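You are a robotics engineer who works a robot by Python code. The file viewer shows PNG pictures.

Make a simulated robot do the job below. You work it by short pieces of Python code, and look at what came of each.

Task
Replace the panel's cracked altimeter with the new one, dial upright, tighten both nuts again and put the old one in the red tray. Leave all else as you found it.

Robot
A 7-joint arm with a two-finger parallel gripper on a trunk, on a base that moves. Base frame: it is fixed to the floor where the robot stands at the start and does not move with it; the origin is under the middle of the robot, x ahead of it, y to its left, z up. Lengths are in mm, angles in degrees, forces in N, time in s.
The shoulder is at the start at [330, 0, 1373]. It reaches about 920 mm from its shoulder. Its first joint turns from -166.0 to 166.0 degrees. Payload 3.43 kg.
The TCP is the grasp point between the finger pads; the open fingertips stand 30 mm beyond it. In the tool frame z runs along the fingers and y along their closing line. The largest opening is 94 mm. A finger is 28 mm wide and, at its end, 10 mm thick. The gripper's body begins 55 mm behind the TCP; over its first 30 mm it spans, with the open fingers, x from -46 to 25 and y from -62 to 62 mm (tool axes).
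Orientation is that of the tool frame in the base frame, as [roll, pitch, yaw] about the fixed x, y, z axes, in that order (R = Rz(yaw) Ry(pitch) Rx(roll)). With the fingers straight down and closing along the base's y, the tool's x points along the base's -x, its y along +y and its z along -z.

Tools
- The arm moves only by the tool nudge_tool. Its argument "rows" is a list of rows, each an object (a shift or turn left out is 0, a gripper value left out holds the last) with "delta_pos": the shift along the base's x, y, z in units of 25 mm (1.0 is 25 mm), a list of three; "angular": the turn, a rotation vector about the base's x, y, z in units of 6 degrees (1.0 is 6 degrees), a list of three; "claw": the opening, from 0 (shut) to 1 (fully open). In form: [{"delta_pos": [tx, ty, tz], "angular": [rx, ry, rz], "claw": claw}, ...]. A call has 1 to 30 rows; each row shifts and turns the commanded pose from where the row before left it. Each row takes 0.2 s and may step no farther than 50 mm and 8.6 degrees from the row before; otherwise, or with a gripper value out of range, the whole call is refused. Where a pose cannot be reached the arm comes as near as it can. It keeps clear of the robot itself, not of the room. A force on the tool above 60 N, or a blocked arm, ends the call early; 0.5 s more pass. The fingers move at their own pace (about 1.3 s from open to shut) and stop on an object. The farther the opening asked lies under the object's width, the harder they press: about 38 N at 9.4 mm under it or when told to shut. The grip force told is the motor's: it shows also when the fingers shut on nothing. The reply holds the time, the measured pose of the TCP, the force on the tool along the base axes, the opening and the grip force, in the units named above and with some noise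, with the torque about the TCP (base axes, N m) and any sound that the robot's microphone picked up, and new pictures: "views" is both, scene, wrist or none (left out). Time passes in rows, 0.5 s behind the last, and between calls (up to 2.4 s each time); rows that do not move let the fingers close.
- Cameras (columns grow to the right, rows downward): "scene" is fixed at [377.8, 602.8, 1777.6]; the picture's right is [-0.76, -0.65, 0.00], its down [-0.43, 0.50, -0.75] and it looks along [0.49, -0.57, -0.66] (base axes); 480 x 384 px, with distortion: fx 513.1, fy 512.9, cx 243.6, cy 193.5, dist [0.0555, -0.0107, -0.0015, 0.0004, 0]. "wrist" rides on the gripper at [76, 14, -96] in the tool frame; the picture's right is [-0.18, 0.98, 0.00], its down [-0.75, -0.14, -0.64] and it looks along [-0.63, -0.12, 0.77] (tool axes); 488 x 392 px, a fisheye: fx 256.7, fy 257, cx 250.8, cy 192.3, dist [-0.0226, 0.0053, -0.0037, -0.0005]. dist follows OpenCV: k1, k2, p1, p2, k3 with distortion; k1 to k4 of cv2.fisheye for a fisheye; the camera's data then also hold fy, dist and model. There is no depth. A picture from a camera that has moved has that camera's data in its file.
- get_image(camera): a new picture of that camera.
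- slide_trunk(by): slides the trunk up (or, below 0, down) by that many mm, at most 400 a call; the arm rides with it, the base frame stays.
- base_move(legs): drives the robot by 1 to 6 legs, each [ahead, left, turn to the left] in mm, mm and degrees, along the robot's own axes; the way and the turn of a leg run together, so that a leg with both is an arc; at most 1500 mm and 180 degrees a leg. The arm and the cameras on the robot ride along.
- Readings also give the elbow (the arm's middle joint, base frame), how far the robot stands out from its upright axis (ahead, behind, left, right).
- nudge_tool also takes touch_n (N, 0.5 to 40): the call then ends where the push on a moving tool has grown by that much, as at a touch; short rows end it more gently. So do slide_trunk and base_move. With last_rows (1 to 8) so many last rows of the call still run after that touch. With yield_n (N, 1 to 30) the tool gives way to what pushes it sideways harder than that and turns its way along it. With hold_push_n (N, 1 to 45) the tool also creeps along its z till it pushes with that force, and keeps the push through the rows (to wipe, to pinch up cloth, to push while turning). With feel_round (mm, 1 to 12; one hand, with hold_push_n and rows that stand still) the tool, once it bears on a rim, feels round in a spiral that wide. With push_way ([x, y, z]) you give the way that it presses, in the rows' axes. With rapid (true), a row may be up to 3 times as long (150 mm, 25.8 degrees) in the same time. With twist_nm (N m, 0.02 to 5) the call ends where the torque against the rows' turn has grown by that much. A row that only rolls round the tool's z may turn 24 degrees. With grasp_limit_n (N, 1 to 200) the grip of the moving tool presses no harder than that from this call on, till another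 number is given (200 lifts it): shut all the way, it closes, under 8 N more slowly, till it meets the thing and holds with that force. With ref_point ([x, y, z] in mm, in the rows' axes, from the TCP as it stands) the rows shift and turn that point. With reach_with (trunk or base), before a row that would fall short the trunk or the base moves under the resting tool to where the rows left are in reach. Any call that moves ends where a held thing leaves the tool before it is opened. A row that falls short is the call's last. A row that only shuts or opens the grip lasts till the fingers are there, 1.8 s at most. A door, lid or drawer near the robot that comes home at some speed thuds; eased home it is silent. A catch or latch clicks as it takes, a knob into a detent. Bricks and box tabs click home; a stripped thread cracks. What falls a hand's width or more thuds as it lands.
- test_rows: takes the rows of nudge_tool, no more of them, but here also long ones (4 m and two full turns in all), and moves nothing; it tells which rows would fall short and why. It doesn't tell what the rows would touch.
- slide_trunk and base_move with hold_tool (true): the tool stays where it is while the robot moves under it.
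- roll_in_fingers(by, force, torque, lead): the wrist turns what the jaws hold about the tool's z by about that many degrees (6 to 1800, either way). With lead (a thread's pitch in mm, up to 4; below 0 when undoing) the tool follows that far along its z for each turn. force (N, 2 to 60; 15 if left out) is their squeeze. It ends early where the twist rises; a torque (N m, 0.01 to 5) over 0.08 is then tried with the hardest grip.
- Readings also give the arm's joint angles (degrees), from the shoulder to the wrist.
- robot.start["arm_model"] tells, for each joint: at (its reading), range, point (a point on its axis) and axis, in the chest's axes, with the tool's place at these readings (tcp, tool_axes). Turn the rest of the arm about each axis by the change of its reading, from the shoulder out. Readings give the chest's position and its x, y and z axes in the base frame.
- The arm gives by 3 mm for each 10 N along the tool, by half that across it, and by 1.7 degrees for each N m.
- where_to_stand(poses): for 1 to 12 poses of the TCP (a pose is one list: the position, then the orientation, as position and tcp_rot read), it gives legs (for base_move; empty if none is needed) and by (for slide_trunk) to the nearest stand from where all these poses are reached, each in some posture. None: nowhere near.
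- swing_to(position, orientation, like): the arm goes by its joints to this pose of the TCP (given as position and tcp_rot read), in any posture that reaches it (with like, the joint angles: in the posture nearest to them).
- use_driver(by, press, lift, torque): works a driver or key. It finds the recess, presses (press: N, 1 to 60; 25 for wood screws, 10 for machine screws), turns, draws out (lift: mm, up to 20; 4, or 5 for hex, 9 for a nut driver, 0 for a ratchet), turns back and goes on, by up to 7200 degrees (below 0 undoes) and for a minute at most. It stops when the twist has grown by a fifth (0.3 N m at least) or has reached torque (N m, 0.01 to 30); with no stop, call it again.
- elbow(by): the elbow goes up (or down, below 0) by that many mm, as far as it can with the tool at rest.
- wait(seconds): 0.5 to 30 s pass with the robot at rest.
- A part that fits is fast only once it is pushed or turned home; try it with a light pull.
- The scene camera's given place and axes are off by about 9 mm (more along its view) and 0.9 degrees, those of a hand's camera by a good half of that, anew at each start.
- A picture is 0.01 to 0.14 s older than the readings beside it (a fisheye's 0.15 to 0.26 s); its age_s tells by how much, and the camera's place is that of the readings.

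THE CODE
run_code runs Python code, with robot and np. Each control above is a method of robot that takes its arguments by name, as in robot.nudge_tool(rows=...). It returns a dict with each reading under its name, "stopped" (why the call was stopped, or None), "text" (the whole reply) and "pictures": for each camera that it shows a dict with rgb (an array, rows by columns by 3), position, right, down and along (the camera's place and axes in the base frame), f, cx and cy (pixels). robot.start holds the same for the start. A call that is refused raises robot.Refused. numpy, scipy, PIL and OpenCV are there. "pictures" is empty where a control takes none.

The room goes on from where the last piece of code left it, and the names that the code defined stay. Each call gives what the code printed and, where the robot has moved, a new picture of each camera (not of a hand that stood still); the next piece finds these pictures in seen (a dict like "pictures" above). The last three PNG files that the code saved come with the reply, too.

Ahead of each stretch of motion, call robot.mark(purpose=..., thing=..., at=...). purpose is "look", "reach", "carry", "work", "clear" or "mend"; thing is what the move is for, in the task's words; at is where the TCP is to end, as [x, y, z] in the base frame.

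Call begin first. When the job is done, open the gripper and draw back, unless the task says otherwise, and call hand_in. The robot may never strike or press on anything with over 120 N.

Request:
begin()

```text
The code runs in /workdir/runs/start0.
clock: 0.0
position: [590.2, -315.9, 1081.5]
tcp_rot: [180.0, 0.0, 179.9]
ft_force: [1.2, 0.3, -0.1]
ft_torque: [-0.01, 0.02, -0.03]
gripper_width: 93.9
finger_force: 0.0
joint angles: [-6.0, 68.4, 86.1, 109.0, -70.6, -100.4, -100.4]
elbow: [680.4, 1.5, 1240.4]
trunk travel left (down, up): [-568.0, 42.0]
robot x, y, heading: [-1.3, 2.4, 0.2]
stands out: [753.0, 450.0, 290.0, 378.0]
chest position: [330.1, 0.3, 1373.6]
chest axes: [[1.0, 0.0, -0.0002], [0.0, 1.0, 0.0], [0.0002, 0.0, 1.0]]
at 0 s; pictures: scene, wrist
```

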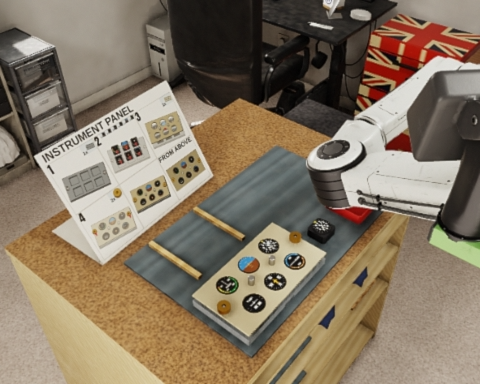

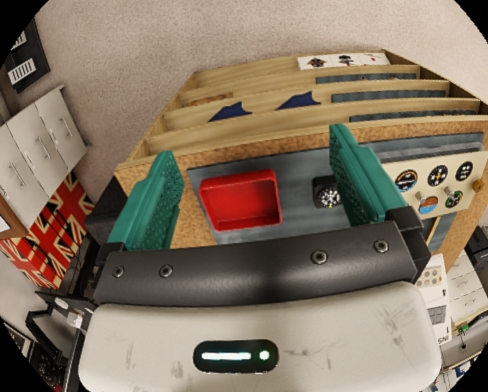

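```python
from PIL import Image
import cv2
print(robot.start.keys())
for k,v in robot.start.items():
    if k not in('pictures','text'): print(k,v)
P=robot.start['pictures']
for c in P:
    print(c,{k:v for k,v in P[c].items() if k!='rgb'})
def crop(p,box,s,name):
    im=Image.fromarray(p['rgb'] if isinstance(p,dict) else p).crop(box)
    im=im.resize((int(im.width*s),int(im.height*s)),Image.BICUBIC); im.save(name)
crop(P['scene'],(20,70,230,280),5,'a.png')
crop(P['scene'],(170,190,390,360),5,'b.png')
crop(P['wrist'],(180,110,488,280),4,'c.png')
```

```text
dict_keys(['stopped', 'text', 'clock', 'position', 'tcp_rot', 'ft_force', 'ft_torque', 'gripper_width', 'finger_force', 'joint angles', 'elbow', 'trunk travel left (down, up)', 'robot x, y, heading', 'stands out', 'chest position', 'chest axes', 'pictures', 'arm_model'])
stopped None
clock 0.0
position [590.2, -315.9, 1081.5]
tcp_rot [180.0, 0.0, 179.9]
ft_force [1.2, 0.3, -0.1]
ft_torque [-0.01, 0.02, -0.03]
gripper_width 93.9
finger_force 0.0
joint angles [-6.0, 68.4, 86.1, 109.0, -70.6, -100.4, -100.4]
elbow [680.4, 1.5, 1240.4]
trunk travel left (down, up) [-568.0, 42.0]
robot x, y, heading [-1.3, 2.4, 0.2]
stands out [753.0, 450.0, 290.0, 378.0]
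chest position [330.1, 0.3, 1373.6]
chest axes [[1.0, 0.0, -0.0002], [0.0, 1.0, 0.0], [0.0002, 0.0, 1.0]]
arm_model {'at': [-6.03, 68.39, 86.06, 108.99, -70.56, -100.4, -100.44], 'range': [[-164.0, 164.0], [-66.0, 124.0], [-147.0, 147.0], [2.0, 147.0], [-164.0, 164.0], [-115.0, 115.0], [-172.0, 172.0]], 'point': [[-0.3, 0.0, 100.3], [-0.3, 0.0, 0.3], [102.6, 10.9, -40.7], [347.6, -0.9, -133.9], [363.3, -111.3, -127.2], [259.9, -316.0, -86.9], [259.9, -316.0, -156.9]], 'axis': [[0.0002, 0.0, -1.0], [0.1051, -0.9945, 0.0], [0.9246, 0.0977, -0.3681], [-0.358, -0.1069, -0.9276], [-0.178, -0.9674, 0.1802], [-0.9835, 0.1809, 0.0], [0.0001, 0.0004, -1.0]], 'slides': [False, False, False, False, False, False, False], 'tcp': [259.9, -316.0, -291.9], 'tool_axes': [[-1.0, -0.0002, -0.0001], [-0.0002, 1.0, 0.0004], [0.0001, 0.0004, -1.0]]}
scene {'position': array([ 377.8,  602.8, 1777.6]), 'right': array([-0.7623, -0.6472,  0.    ]), 'down': array([-0.4265,  0.5024, -0.7521]), 'along': array([ 0.4868, -0.5733, -0.659 ]), 'f': 513.1, 'cx': 243.6, 'cy': 193.5, 'fy': 512.9, 'dist': array([ 0.0555, -0.0107, -0.0015,  0.0004,  0.    ]), 'model': 'radial', 'age_s': 0.104}
wrist {'position': array([ 513.6, -300.2, 1176.5]), 'right': array([ 1.842e-01,  9.828e-01, -2.000e-04]), 'down': array([ 0.7531, -0.1411,  0.6425]), 'along': array([ 0.6315, -0.1185, -0.7662]), 'f': 256.7, 'cx': 250.8, 'cy': 192.3, 'fy': 257.0, 'dist': array([-0.0226,  0.0053, -0.0037, -0.0005]), 'model': 'fisheye', 'age_s': 0.256}
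at 0 s; pictures: a.png, b.png, c.png
```

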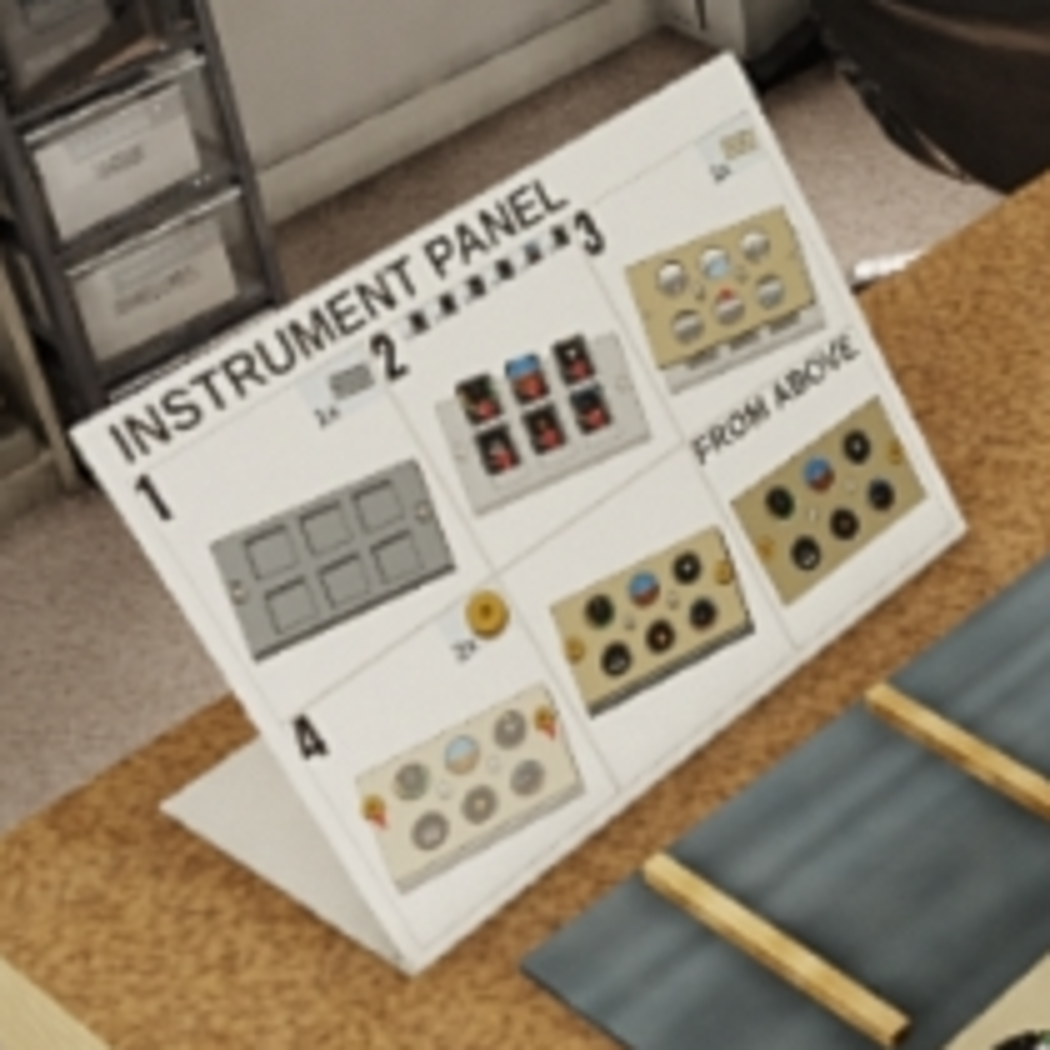

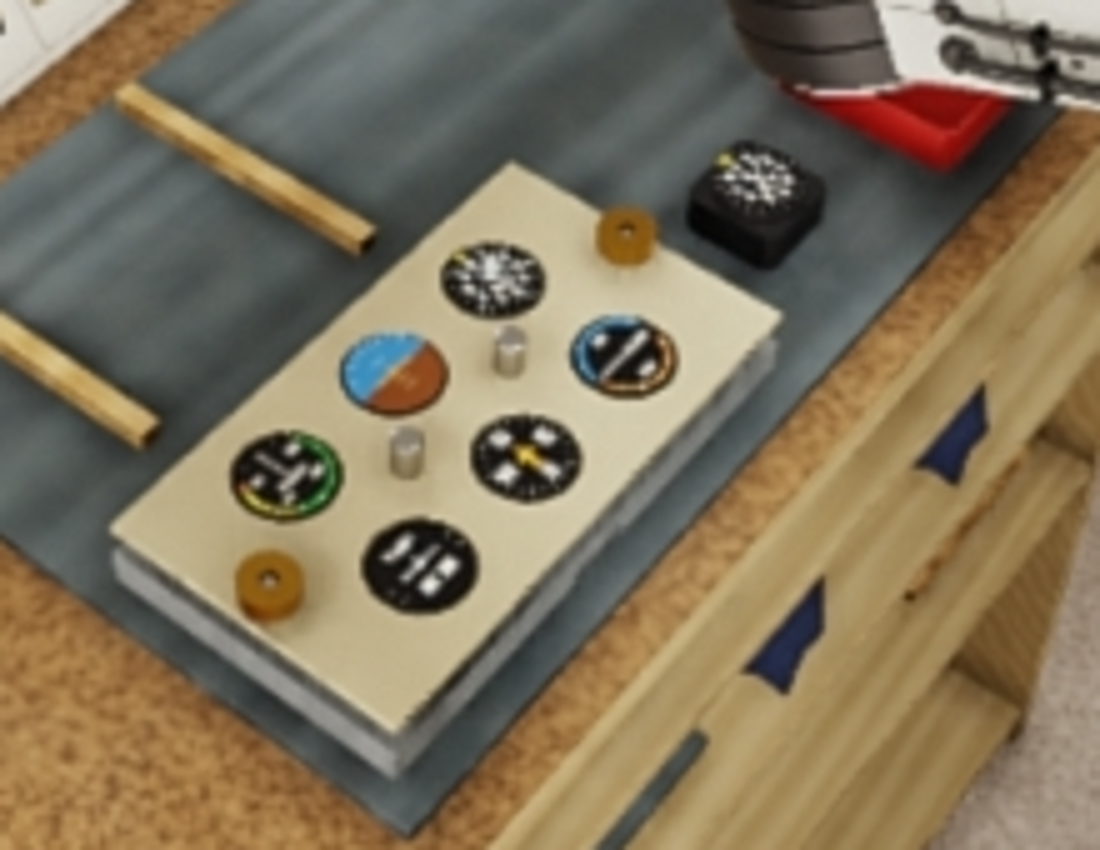

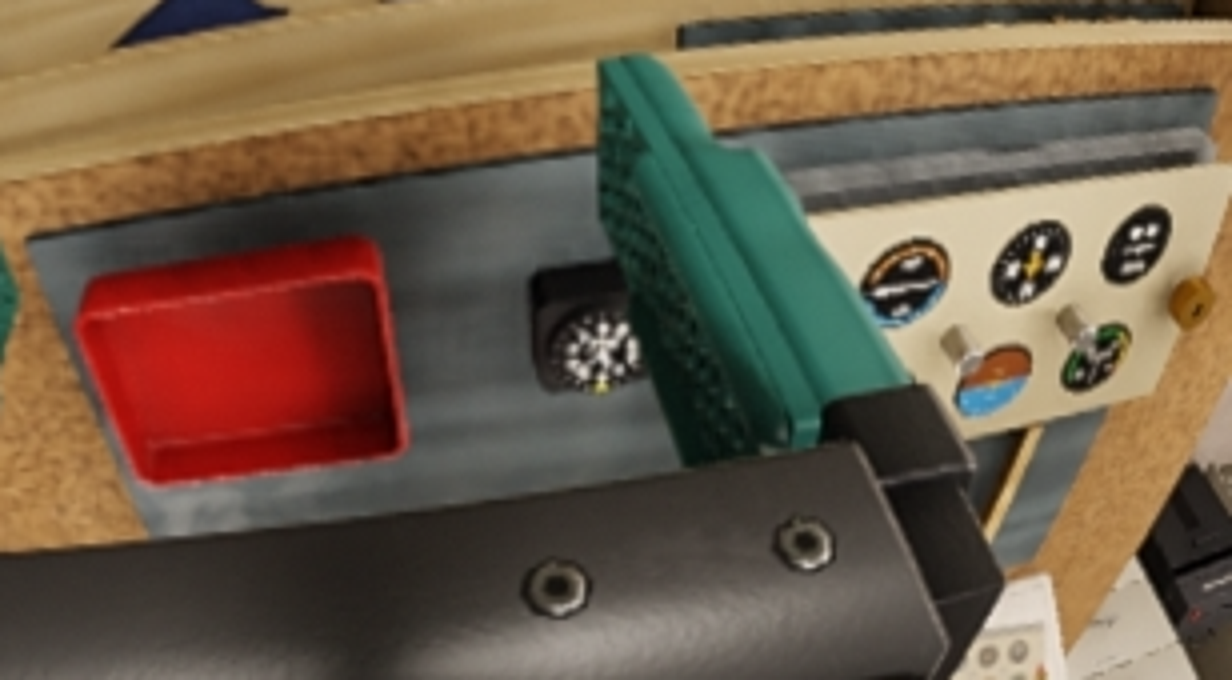

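```python
from scipy.spatial.transform import Rotation as Rot
from scipy.optimize import least_squares
def Kof(p): return np.array([[p['f'],0,p['cx']],[0,p['fy'],p['cy']],[0,0,1.]])
def Rof(p):
    R=np.array([p['right'],p['down'],p['along']],float)
    u,s,vt=np.linalg.svd(R); return u@vt
def ray(p,u,v):
    pt=np.array([[[u,v]]],float)
    if p['model']=='fisheye': n=cv2.fisheye.undistortPoints(pt,Kof(p),np.array(p['dist'],float))[0,0]
    else: n=cv2.undistortPoints(pt,Kof(p),np.array(p['dist'],float))[0,0]
    d=Rof(p).T@np.array([n[0],n[1],1]); return np.array(p['position'],float),d/np.linalg.norm(d)
def proj(p,X):
    X=np.atleast_2d(np.array(X,float)); c=(X-p['position'])@Rof(p).T
    if p['model']=='fisheye':
        r=np.hypot(c[:,0],c[:,1]); th=np.arctan2(r,c[:,2]); k=p['dist']
        td=th*(1+k[0]*th**2+k[1]*th**4+k[2]*th**6+k[3]*th**8)
        s=td/np.maximum(r,1e-9)
        return np.c_[p['f']*c[:,0]*s+p['cx'],p['fy']*c[:,1]*s+p['cy']]
    x=c[:,0]/c[:,2];y=c[:,1]/c[:,2];k1,k2,p1,p2,k3=p['dist'];r2=x*x+y*y
    g=1+k1*r2+k2*r2*r2+k3*r2**3
    return np.c_[p['f']*(x*g+2*p1*x*y+p2*(r2+2*x*x))+p['cx'],p['fy']*(y*g+p1*(r2+2*y*y)+2*p2*x*y)+p['cy']]
def onz(p,u,v,z):
    o,d=ray(p,u,v); return o+d*(z-o[2])/d[2]
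def tri(obs):
    A=np.zeros((3,3));b=np.zeros(3);rs=[ray(*o) for o in obs]
    for o,d in rs:
        M=np.eye(3)-np.outer(d,d);A+=M;b+=M@o
    X=np.linalg.solve(A,b)
    return X,[round(float(np.linalg.norm(np.cross(X-o,d))),1) for o,d in rs]
def avg(cam,n=8):
    ps=[robot.get_image(camera=cam)['pictures'][cam] for i in range(n)]
    p=dict(ps[-1]); p['rgb']=np.clip(np.mean([q['rgb'].astype(float) for q in ps],0),0,255).astype(np.uint8)
    for k in('position','right','down','along'): p[k]=np.mean([q[k] for q in ps],0)
    return p
np.set_printoptions(precision=2,suppress=True)
S0=avg('scene');W0=avg('wrist')
print(W0['position'])
def sb(x,y): return (170+(x+.5)/5-.5,190+(y+.5)/5-.5)
def wc(x,y): return (180+(x+.5)/4-.5,110+(y+.5)/4-.5)
for n,a,b in [('nutL',(269,579),(1199,309)),('postL',(407,437),(1086,341)),('postR',(510,337),(970,357)),('dg',(526,457),(1031,263)),('tc',(421,565),(1137,244)),('vsi',(624,356),(905,282)),('ah',(394,372),(994,380)),('newalt',(757,177),(600,348)),('newY',(724,160),(600,386)),('cornerNL',(398,730),(1228,165)),('mat',(411,836),(1215,89))]:
    print(n,*tri([(S0,*sb(*a)),(W0,*wc(*b))]))
crop(S0,(170,190,390,360),5,'b.png')
crop(S0,(50,90,220,260),6,'a.png')
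print(robot.get_image(camera='scene')['text'])
```

```text
[ 513.6 -300.2 1176.5]
nutL [834.41 128.05 882.84] [3.9, 3.9]
postL [835.92  34.85 887.21] [4.7, 4.7]
postR [835.69 -40.42 885.65] [7.0, 7.0]
dg [797.62  -3.45 867.8 ] [5.0, 5.0]
tc [796.88  71.73 866.89] [4.5, 4.5]
vsi [797.52 -78.49 868.98] [6.3, 6.3]
ah [873.95  -2.38 867.59] [6.0, 6.0]
newalt [ 818.13 -221.41  861.53] [8.6, 8.6]
newY [ 838.72 -221.01  862.06] [7.4, 7.4]
cornerNL [757.12 136.51 860.66] [2.1, 2.1]
mat [735.43 152.87 823.93] [2.9, 2.9]
taken
at 0 s; pictures: b.png, a.png
```

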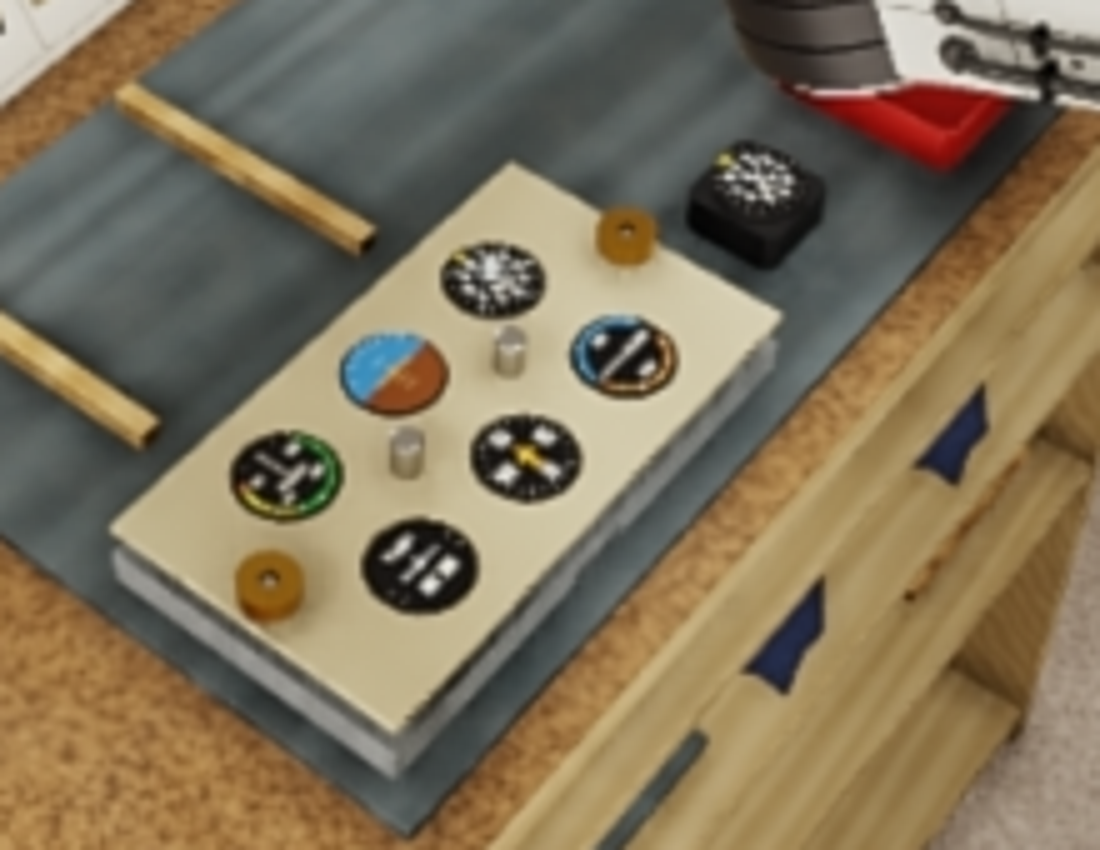

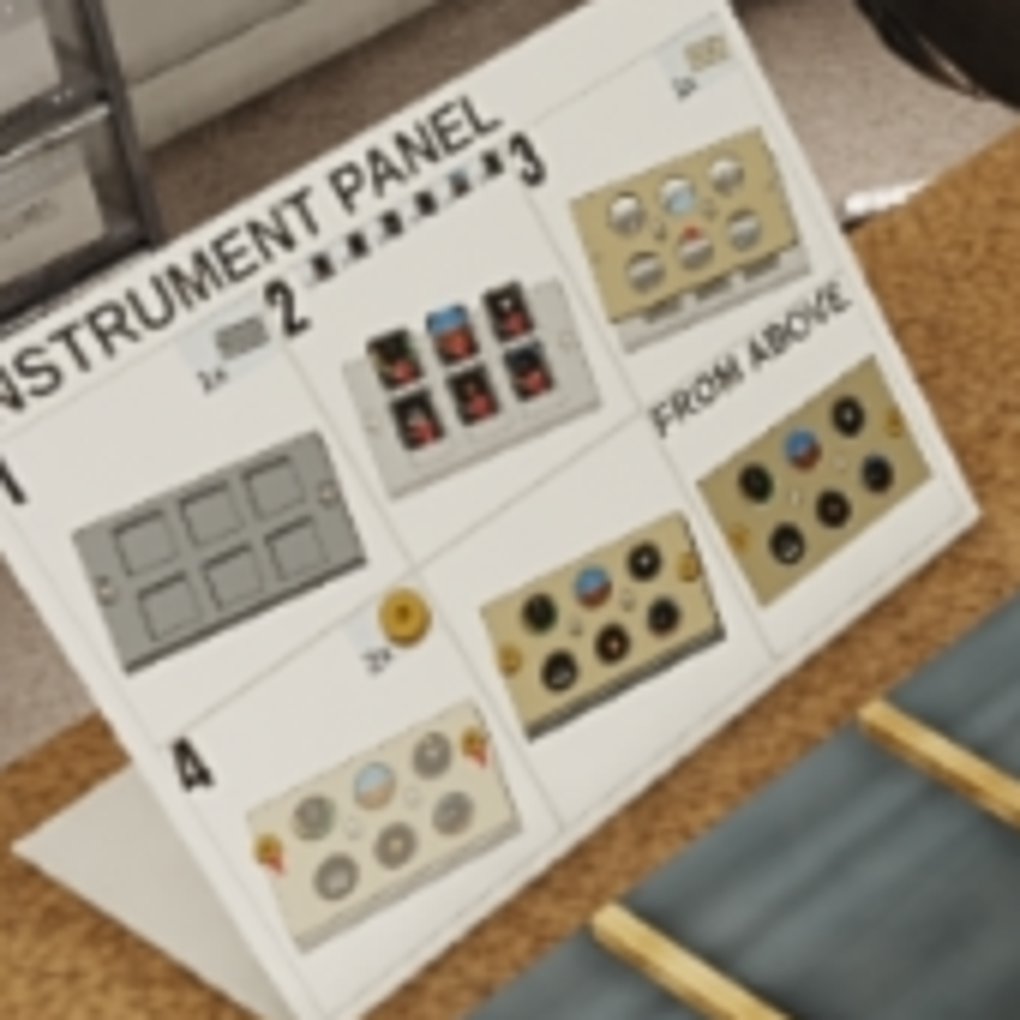

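```python
from PIL import ImageDraw
def ortho(p,z,x0,x1,y0,y1,s,name=None,grid=50):
    xs=np.arange(x1,x0,-1/s);ys=np.arange(y1,y0,-1/s)
    Y,X=np.meshgrid(ys,xs);uv=proj(p,np.c_[X.ravel(),Y.ravel(),np.full(X.size,z)]).reshape(*X.shape,2).astype(np.float32)
    im=cv2.remap(p['rgb'],uv[...,0],uv[...,1],cv2.INTER_CUBIC)
    if name:
        I=Image.fromarray(im);d=ImageDraw.Draw(I)
        if grid:
            for x in np.arange(np.ceil(x0/grid)*grid,x1,grid):
                d.text((0,(x1-x)*s-5),str(int(x)),fill=(255,0,255))
                for y in np.arange(np.ceil(y0/grid)*grid,y1,grid):
                    u,v=(y1-y)*s,(x1-x)*s; d.line([u-3,v,u+3,v],fill=(255,0,255));d.line([u,v-3,u,v+3],fill=(255,0,255))
            for y in np.arange(np.ceil(y0/grid)*grid,y1,grid): d.text(((y1-y)*s-8,0),str(int(y)),fill=(255,0,255))
        I.save(name)
    return im
ortho(S0,865,680,1250,-520,280,1.4,'a.png')
ortho(S0,835,680,1250,-520,280,1.4,'b.png')
ortho(W0,865,680,1000,-520,280,1.4,'c.png')
poses=[[835,-133,890,180,0,180],[835,128,890,180,0,180],[1020,0,880,180,0,180],[1020,0,950,180,0,180],[818,-221,860,180,0,180],[818,-360,880,180,0,180],[818,-360,960,180,0,180],[835,-133,1000,180,0,180]]
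print(robot.where_to_stand(poses=poses))
```

```text
{'stopped': None, 'text': 'legs: [[150.0, 0.0, 0.0]]\nby: -100.0', 'legs': [[150.0, 0.0, 0.0]], 'by': -100.0, 'pictures': {}}
at 0 s; pictures: scene, wrist, a.png, b.png, c.png
```

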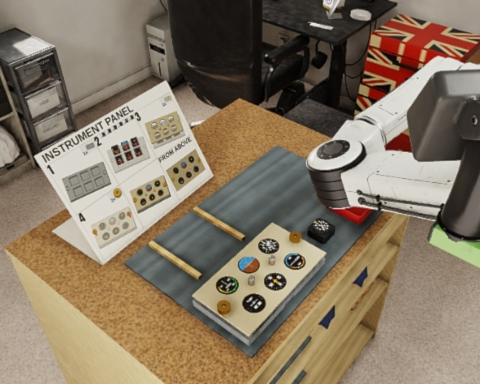

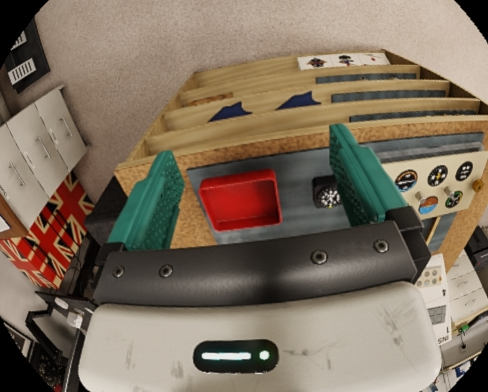

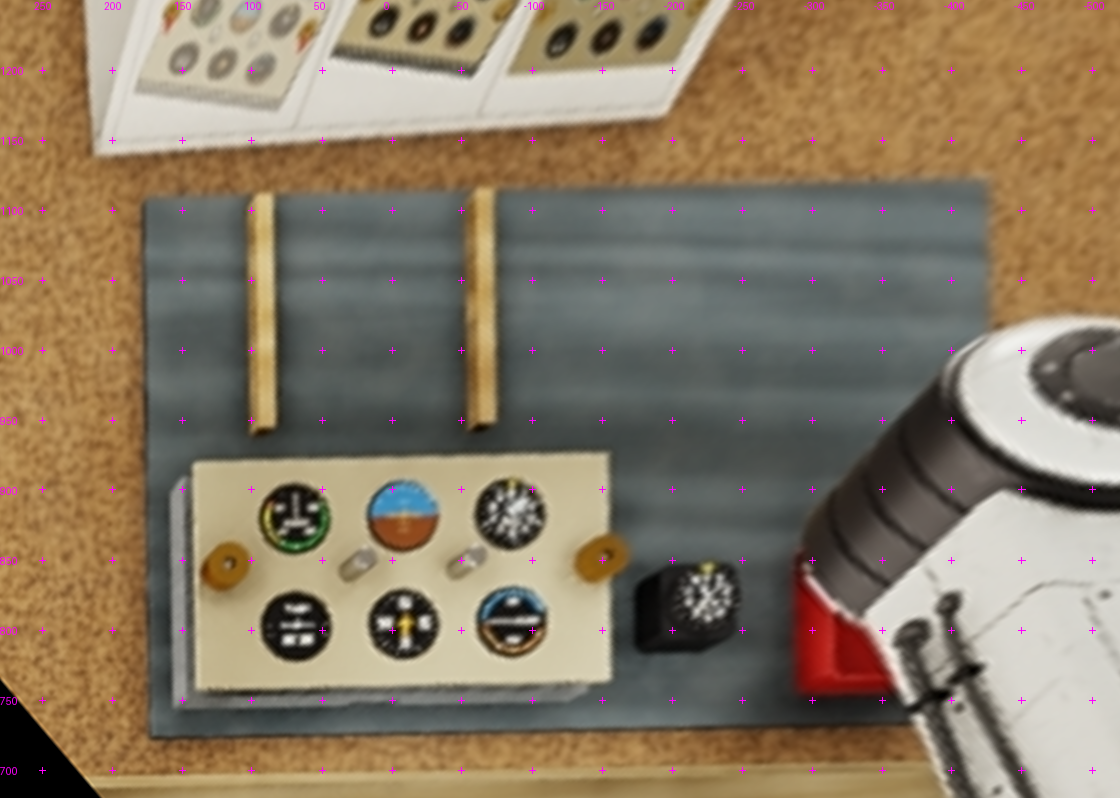

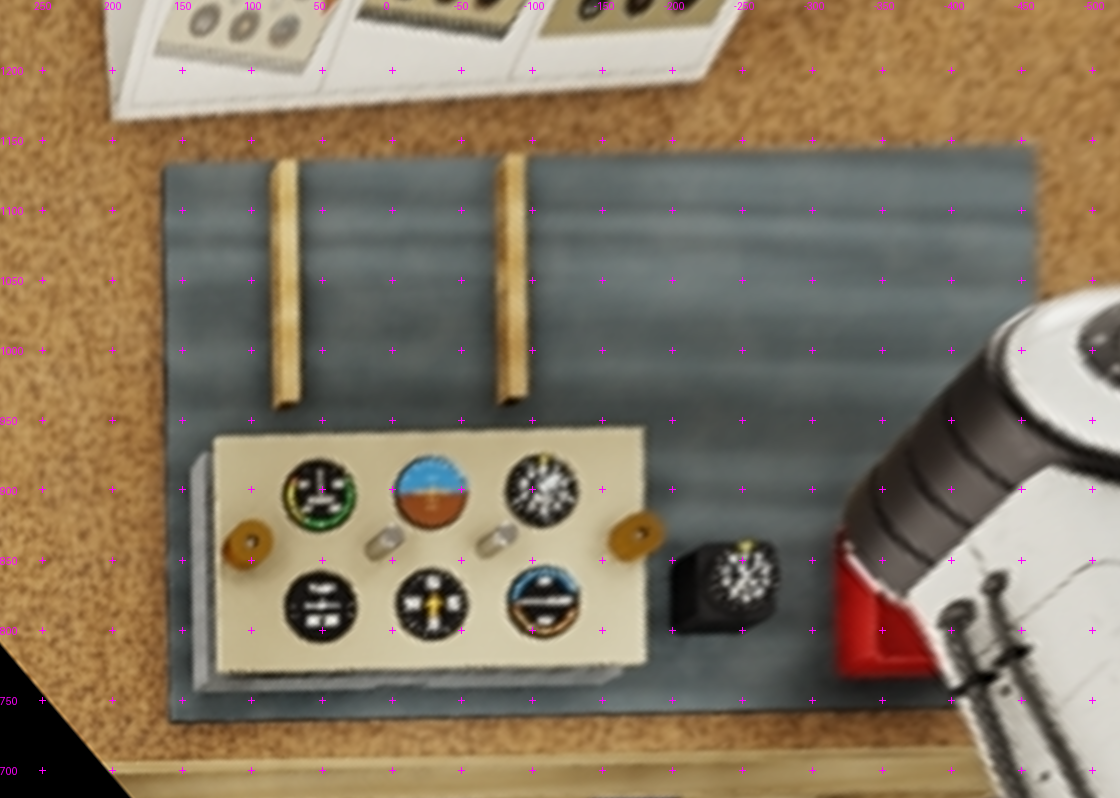

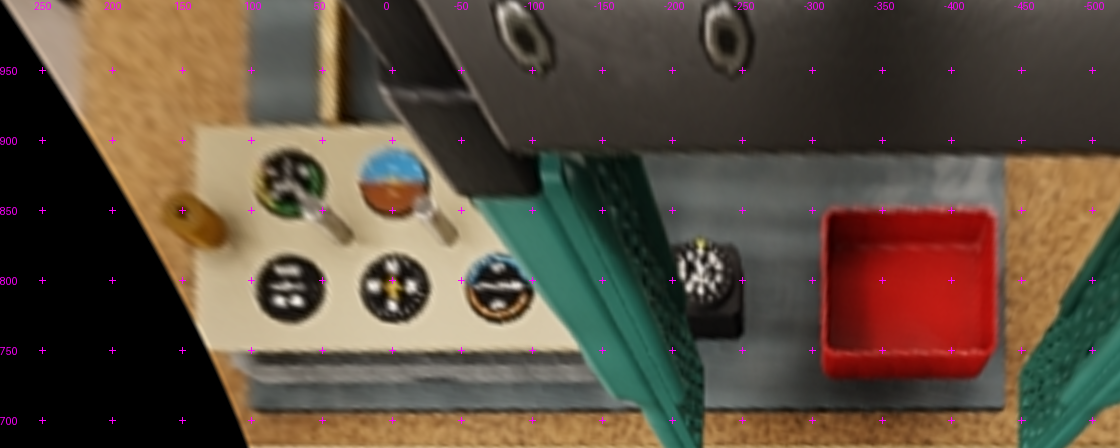

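```python
for uv in [(250,1),(300,1),(330,1),(380,2),(195,72),(385,52)]: print(uv,onz(W0,*uv,0))
print(onz(W0,120,165,830),onz(W0,480,120,830))
poses=[[835,-133,895,180,0,180],[835,128,895,180,0,180],[835,-133,895,180,0,120],[835,128,895,180,0,120],[835,-133,895,180,0,-120],[835,128,895,180,0,-120],[1035,0,875,180,0,180],[1035,0,950,180,0,180],[818,-221,870,180,0,180],[805,-370,880,180,0,180],[805,-370,960,180,0,180]]
print(robot.where_to_stand(poses=poses)['text'])
AM=robot.start['arm_model']
def fk(q):
    R=np.eye(3);t=np.zeros(3);pts=[]
    for i in range(7):
        a=np.array(AM['axis'][i]);p=np.array(AM['point'][i]);Ri=Rot.from_rotvec(a/np.linalg.norm(a)*np.radians(q[i]-AM['at'][i])).as_matrix()
        pts.append(R@p+t)
        t=R@(p-Ri@p)+t;R=R@Ri
    return R@np.array(AM['tcp'])+t,R@np.array(AM['tool_axes']).T,pts
def Rtool(yaw): return Rot.from_euler('xyz',[180,0,yaw],degrees=True)
def ik(pos,yaw,chest,q0):
    lo,hi=np.array(AM['range']).T
    def f(q):
        t,R,_=fk(q);return np.r_[t+chest-pos,300*(Rot.from_matrix(R)*Rtool(yaw).inv()).as_rotvec(),0.02*(q-q0)]
    s=least_squares(f,np.clip(q0,lo+.1,hi-.1),bounds=(lo,hi));return s.x,np.linalg.norm(s.fun[:6]),fk(s.x)[2][3]+chest
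for ch in ([480,0,1373],[480,0,1273],[440,0,1273]):
    q=np.array(AM['at']);print(ch)
    for p in [[835,-133,950],[835,-133,895],[835,128,895],[1035,0,875],[805,-370,880]]:
        q,e,el=ik(np.array(p),180,np.array(ch),q);print(p,q.round(0),round(e,1),el.round(0))
```

```text
(250, 1) [ 448.74 -291.68    0.  ]
(300, 1) [477.37 -80.29   0.  ]
(330, 1) [484.42  54.22   0.  ]
(380, 2) [482.63 303.19   0.  ]
(195, 72) [ 724.34 -601.97    0.  ]
(385, 52) [738.29 313.49   0.  ]
[ 694.15 -570.77  830.  ] [700.35 121.65 830.  ]
legs: [[225.0, 0.0, 0.0]]
by: 0.0
[480, 0, 1373]
[835, -133, 950] [-39.  67. 107. 106. -64. -81. -72.] 0.0 [ 766.  184. 1221.]
[835, -133, 895] [-38.  63. 110. 100. -59. -77. -70.] 0.0 [ 757.  174. 1195.]
[835, 128, 895] [-72.  75. 120.  99. -68. -64. -37.] 0.0 [ 621.  325. 1257.]
[1035, 0, 875] [-33.  68. 106.  55. -80. -65. -27.] 0.0 [ 783.  157. 1224.]
[805, -370, 880] [  4.  63. 101.  74. -66. -73. -84.] 0.0 [ 803.  -59. 1197.]
[480, 0, 1273]
[835, -133, 950] [-39.  71.  95. 113. -70. -93. -74.] 0.0 [ 774.  192. 1148.]
[835, -133, 895] [-40.  67. 100. 110. -65. -89. -72.] 0.0 [ 763.  189. 1122.]
[835, 128, 895] [-77.  76. 107. 110. -71. -79. -36.] 0.0 [ 594.  341. 1174.]
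[1035, 0, 875] [-39.  73.  97.  68. -77. -77. -32.] 0.0 [ 779.  192. 1160.]
[805, -370, 880] [  1.  67.  93.  85. -68. -85. -87.] 0.0 [ 821.  -43. 1128.]
[440, 0, 1273]
[835, -133, 950] [-38.  71.  92. 106. -71. -93. -68.] 0.0 [ 740.  183. 1150.]
[835, -133, 895] [-38.  67.  97. 102. -66. -89. -66.] 0.0 [ 730.  180. 1123.]
[835, 128, 895] [-73.  74. 103. 102. -71. -81. -33.] 0.0 [ 579.  327. 1161.]
[1035, 0, 875] [-33.  72.  93.  56. -77. -78. -25.] 0.0 [ 757.  159. 1158.]
[805, -370, 880] [  1.  68.  91.  78. -68. -84. -81.] 0.0 [ 782.  -43. 1131.]
at 0 s; pictures: scene, wrist
```

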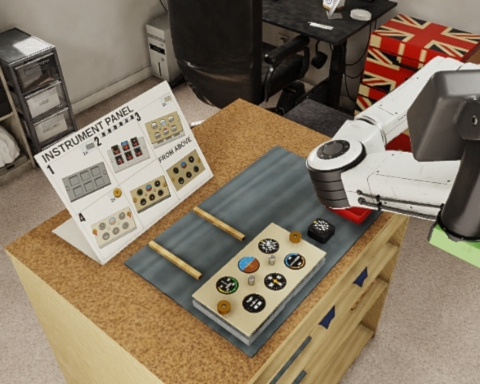

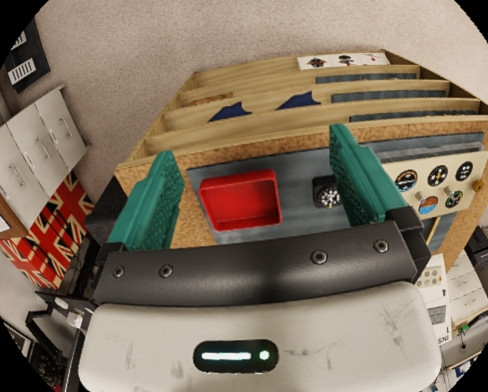

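```python
robot.mark(purpose="reach",thing="right nut of the panel",at=[750,-316,1081])
r=robot.base_move(legs=[[160,0,0]])
print(r['text'])
W1=avg('wrist',6);print(W1['position'],r['pictures']['scene']['position'])
crop(W1,(0,0,488,392),2.5,'a.png')
```

```text
clock: 1.9
position: [752.8, -314.0, 1080.9]
tcp_rot: [180.0, -0.1, -179.8]
ft_force: [0.1, 0.0, -0.6]
ft_torque: [0.01, 0.02, 0.01]
gripper_width: 93.9
finger_force: 0.0
joint angles: [-6.0, 68.4, 86.1, 109.0, -70.6, -100.4, -100.4]
elbow: [840.0, 3.4, 1240.8]
trunk travel left (down, up): [-568.0, 42.0]
robot x, y, heading: [163.1, 2.4, -0.1]
stands out: [753.0, 449.0, 290.0, 378.0]
chest position: [491.9, 1.2, 1373.7]
chest axes: [[1.0, 0.0032, -0.0004], [-0.0032, 1.0, 0.0], [0.0004, 0.0, 1.0]]
[ 676.3 -298.4 1176.1] [ 377.8  602.8 1777.6]
at 2 s; pictures: scene, wrist, a.png
```

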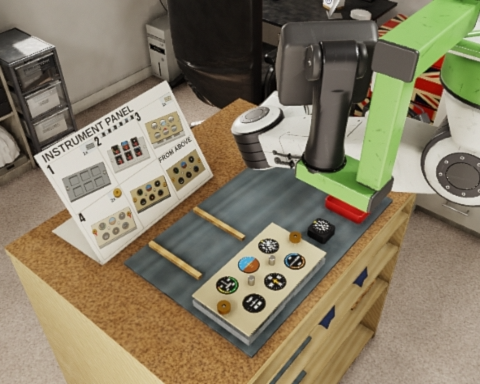

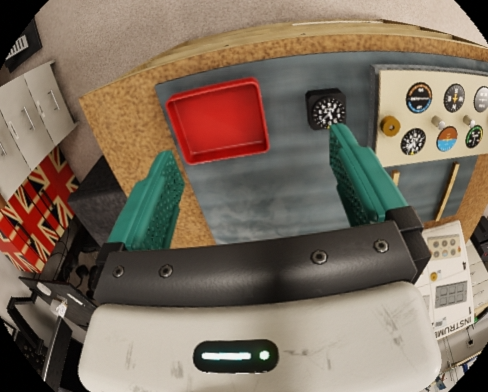

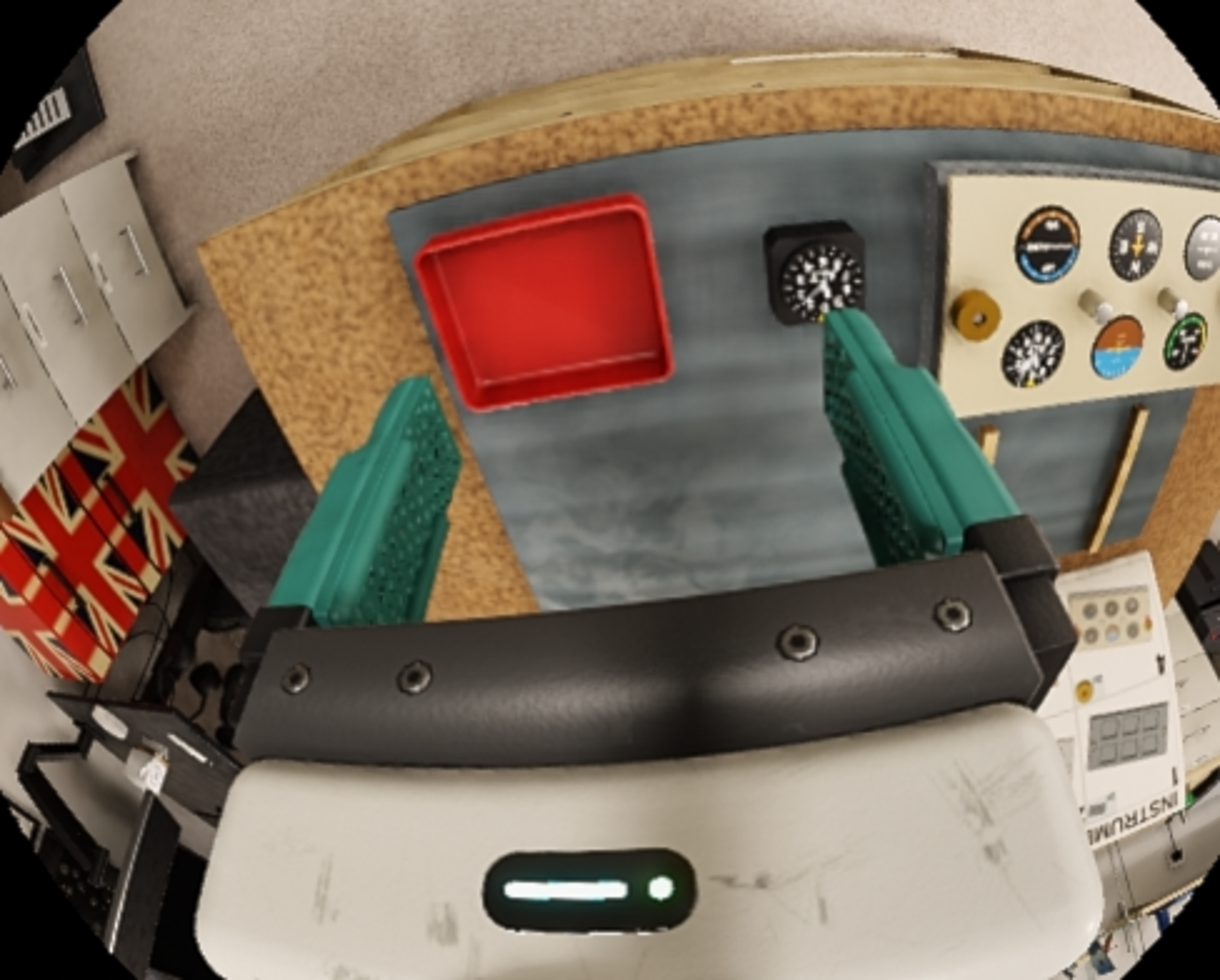

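```python
ST={'r':r}
def cur(n=1):
    return np.array(ST['r']['position'],float),Rot.from_euler('xyz',ST['r']['tcp_rot'],degrees=True)
def brief(r):
    print('t',r['clock'],'pos',r['position'],'rot',r['tcp_rot'],'F',r['ft_force'],'T',r['ft_torque'],'w',r['gripper_width'],'grip',r['finger_force'],'stop',r['stopped'])
    known=('clock','position','tcp_rot','ft_force','ft_torque','gripper_width','finger_force','elbow','trunk travel','robot x','stands out','chest')
    for l in r['text'].split('\n'):
        if not l.startswith(known): print('   ',l)
def mkrows(pts,R1=None,w=None,vmax=35,p0=None,R0=None,nmin=1):
    c,Rc=cur()
    if p0 is None:p0=c
    if R0 is None:R0=Rc
    pts=np.array([p0]+[np.array(p,float) for p in pts])
    for it in range(3 if len(pts)>2 else 0):   # round the corners
        q=[pts[0]]
        for i in range(1,len(pts)-1):
            a,b,cc=pts[i-1],pts[i],pts[i+1]
            la,lc=np.linalg.norm(a-b),np.linalg.norm(cc-b)
            q+= [b+(a-b)*min(.3,20/max(la,1e-6)),b+(cc-b)*min(.3,20/max(lc,1e-6))]
        pts=np.array(q+[pts[-1]])
    s=np.r_[0,np.cumsum(np.linalg.norm(np.diff(pts,axis=0),axis=1))]
    rv=np.zeros(3) if R1 is None else (R1*R0.inv()).as_rotvec(degrees=True)
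    n=int(min(30,max(nmin,np.ceil(1.35*s[-1]/vmax),np.ceil(1.35*np.linalg.norm(rv)/8))))
    t=np.linspace(0,1,n+1);e=0.4*t+0.6*(t*t*(3-2*t))
    X=np.array([np.interp(e*s[-1],s,pts[:,k]) for k in range(3)]).T
    rows=[]
    for i in range(n):
        row={'delta_pos':((X[i+1]-X[i])/25).tolist(),'angular':(rv*(e[i+1]-e[i])/6).tolist()}
        if w is not None: row['claw']=w/94
        rows.append(row)
    return rows
def go(pts,R1=None,w=None,vmax=35,nmin=1,**kw):
    r=robot.nudge_tool(rows=mkrows(pts,R1,w,vmax,nmin=nmin),**kw);ST['r']=r;brief(r);return r
def do(name,**kw):
    r=getattr(robot,name)(**kw);ST['r']=r;brief(r);return r
def snap(n=6):
    p=avg('wrist',n);p['tcp'],p['R']=cur();p['w']=ST['r']['gripper_width'];return p
W0['tcp']=np.array(robot.start['position']);W0['R']=Rot.from_euler('xyz',robot.start['tcp_rot'],degrees=True);W0['w']=93.9
W1['tcp'],W1['R']=cur();W1['w']=93.9
def w25(x,y): return ((x+.5)/2.5-.5,(y+.5)/2.5-.5)
for n,a,b in [('vsi',(1048,245),(905,282)),('dg',(1135,245),(1031,263)),('ah',(1117,347),(994,380)),('newalt',(822,284),(600,348)),('matR',(388,212),(27,238))]:
    print(n,*tri([(W1,*w25(*a)),(W0,*wc(*b))]))
print(onz(W1,*w25(981,318),880))
robot.mark(purpose="reach",thing="right nut of the panel",at=[833,-133,897])
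go([[825,-135,1000]],Rtool(180),w=60)
W2=snap();crop(W2,(0,0,488,392),2.5,'a.png');print(W2['position'])
```

```text
vsi [808.   -64.42 848.41] [0.3, 0.3]
dg [807.    11.89 850.21] [0.0, 0.0]
ah [885.03  12.33 850.33] [0.0, 0.0]
newalt [ 828.   -213.88  839.08] [0.8, 0.8]
matR [ 744.44 -460.53  805.72] [0.6, 0.6]
[ 838.5  -128.34  880.  ]
t 4.1 pos [825.3, -136.0, 998.2] rot [180.0, -0.1, -179.8] F [-0.9, -0.5, 0.5] T [0.03, 0.01, 0.01] w 60.2 grip 0.1 stop None
    joint angles: [-39.9, 66.4, 100.7, 113.4, -64.3, -90.2, -75.6]
    joints allow a turn about the tool's z of: [260.0, -110.0]
[ 748.7 -121.  1092.9]
at 4 s; pictures: scene, wrist, a.png
```

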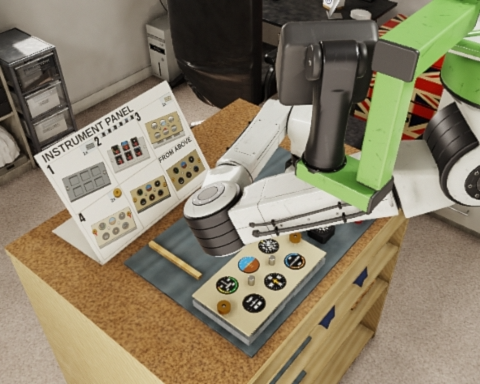

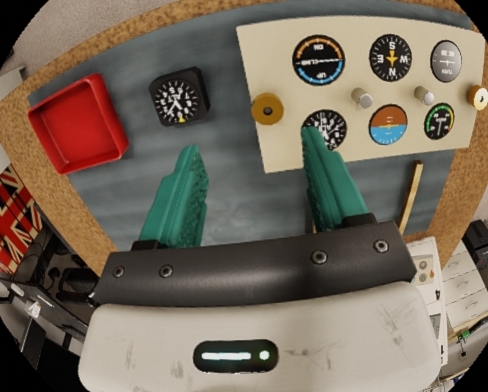

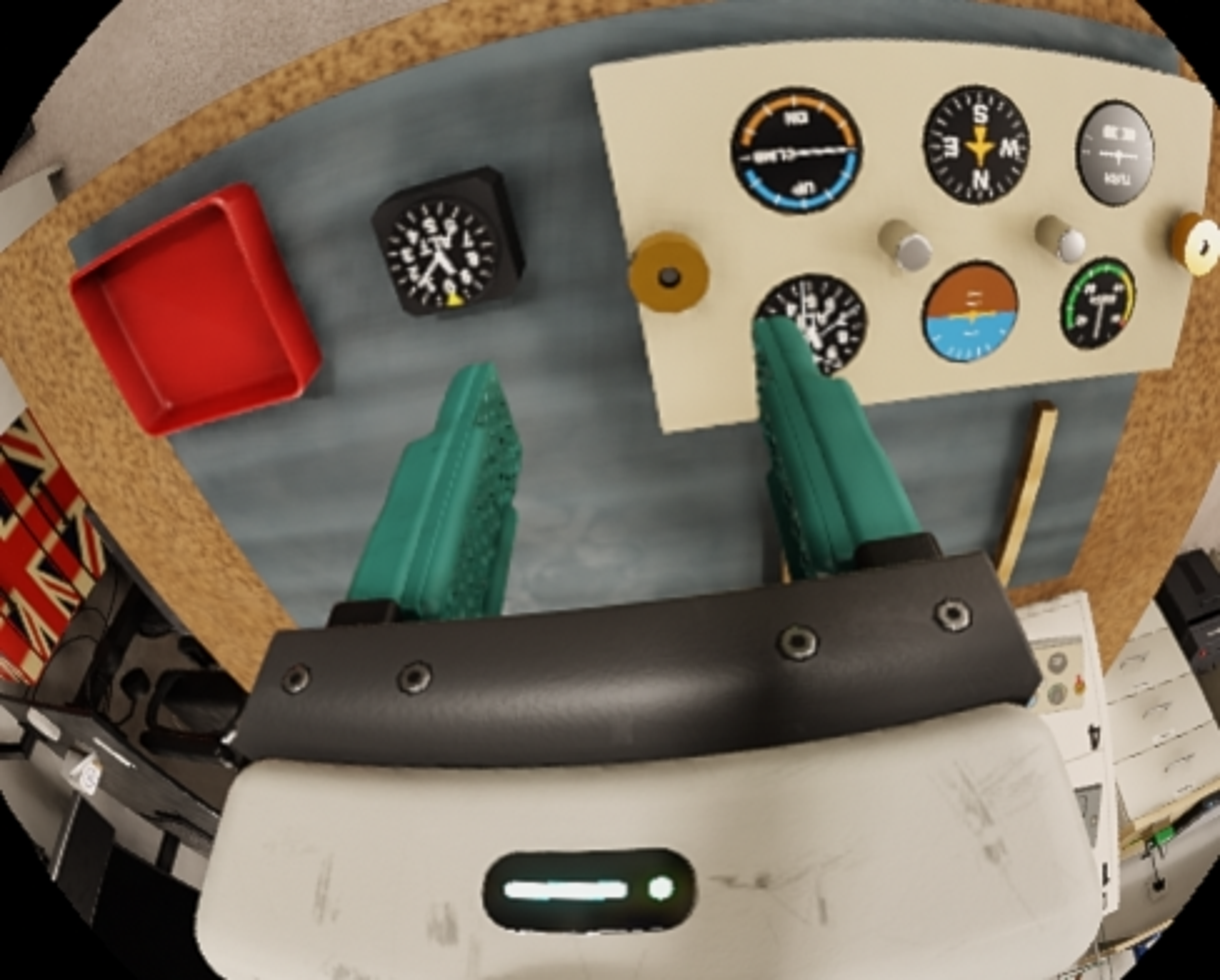

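```python
obs={
'vsi':[(W0,wc(905,282)),(W1,w25(1048,245)),(W2,w25(798,150)),(S0,sb(624,356))],
'dg':[(W0,wc(1031,263)),(W1,w25(1135,245)),(W2,w25(978,145)),(S0,sb(526,457))],
'tc':[(W0,wc(1137,244)),(W2,w25(1117,153)),(S0,sb(421,565))],
'ah':[(W0,wc(994,380)),(W1,w25(1118,348)),(W2,w25(972,314)),(S0,sb(394,372))],
'asi':[(W1,w25(1186,342)),(W2,w25(1100,305)),(S0,sb(287,475))],
'newalt':[(W0,wc(600,348)),(W1,w25(822,284)),(W2,w25(440,256)),(S0,sb(757,177))],
'matR':[(W0,wc(27,238)),(W1,w25(388,212)),(W2,w25(68,244))],
'nutR':[(W1,w25(981,318)),(W2,w25(669,276)),(S0,sb(627,230))],
'nutL':[(W0,wc(1199,309)),(W2,w25(1204,248)),(S0,sb(269,579))],
'postR':[(W0,wc(970,357)),(W1,w25(1102,311)),(W2,w25(914,252)),(S0,sb(510,337))],
'postL':[(W0,wc(1086,341)),(W1,w25(1180,308)),(W2,w25(1071,246)),(S0,sb(407,437))],
'cNR':[(W1,w25(948,176)),(W2,w25(590,67)),(S0,sb(782,317))],
'cFR':[(W2,w25(664,433)),(S0,sb(513,161))],
'cFL':[(W2,w25(1171,366)),(S0,sb(110,527)),(W0,wc(1158,393))],
'railL0':[(W1,w25(1141,409)),(W2,w25(1046,408))],
}
def corr(p,x):
    q=dict(p);R=Rof(p)
    if p['model']=='fisheye':
        Rn=Rot.from_rotvec(x[:3],degrees=True).as_matrix()@R;q['position']=p['position']+p['R'].apply(x[3:6])
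    else:
        Rn=Rot.from_rotvec(x[6:9],degrees=True).as_matrix()@R;q['position']=p['position']+x[9:12]
    q['right'],q['down'],q['along']=Rn;return q
names=list(obs)
X0=np.array([tri([(p,*uv) for p,uv in obs[n]])[0] for n in names])
def res(v):
    x=v[:12];X=v[12:].reshape(-1,3);o=[]
    for n,Xi in zip(names,X):
        for p,uv in obs[n]: o+=list((proj(corr(p,x),Xi)[0]-uv)/.5)
    return np.r_[o,x[:3]/.5,x[3:6]/3,x[6:9]/.9,x[9:12]/9]
s=least_squares(res,np.r_[np.zeros(12),X0.ravel()],loss='soft_l1')
cal=s.x[:12];print(cal,np.sqrt(np.mean(s.fun**2)));print(np.sqrt(np.diag(np.linalg.inv(s.jac.T@s.jac)))[:15])
for n,X in zip(names,s.x[12:].reshape(-1,3)):print(n,X)
def overlay(p,pts,box,s,name,lines=()):
    I=Image.fromarray(p['rgb']).crop(box);I=I.resize((int(I.width*s),int(I.height*s)),Image.BICUBIC);d=ImageDraw.Draw(I)
    tr=lambda X:(proj(p,X)+.5-np.array(box[:2]))*s-.5
    if len(pts):
        for u,v in tr(pts): d.ellipse([u-1.5,v-1.5,u+1.5,v+1.5],fill=(255,0,255))
    for L in lines: d.line([tuple(a) for a in tr(L)],fill=(255,0,255))
    I.save(name)
def fl(p):
    L=[]
    for sg in(1,-1):
        y=sg*p['w']/2
        L.append(p['tcp']+p['R'].apply([[14,y,-20],[14,y,0],[14,y,30],[-14,y,30],[-14,y,0],[-14,y,-20]]))
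        L.append(p['tcp']+p['R'].apply([[14,y,30],[14,y+sg*10,30]]))
        L.append(p['tcp']+p['R'].apply([[0,y,30],[0,y,0]]))
    return L
overlay(corr(W2,cal),[],(120,100,390,270),4.5,'a.png',fl(W2))
overlay(corr(W1,cal),[],(100,100,410,270),4,'b.png',fl(W1))
```

```text
[-0.61 -0.38  1.1  -0.83 -0.8   0.41  0.23 -0.45  0.41 -6.5  37.44  3.25] 1.056514952077868
[ 0.26  0.15  0.23  3.12  3.16  3.01  0.47  0.48  0.4   8.93 12.8   8.57
  3.35  3.34  3.63]
vsi [797.11 -66.02 847.87]
dg [796.26  12.46 846.88]
tc [794.16  91.06 846.97]
ah [874.68  13.78 847.41]
asi [873.    92.11 846.95]
newalt [ 819.19 -214.15  842.35]
matR [ 742.35 -457.44  813.76]
nutR [ 837.19 -122.    865.67]
nutL [832.6  148.97 863.07]
postR [836.24 -25.49 865.79]
postL [834.51  51.95 866.87]
cNR [ 755.38 -138.38  846.06]
cFR [ 918.51 -134.6   850.23]
cFL [913.65 164.82 845.29]
railL0 [960.22  98.1  810.2 ]
at 4 s; pictures: a.png, b.png
```

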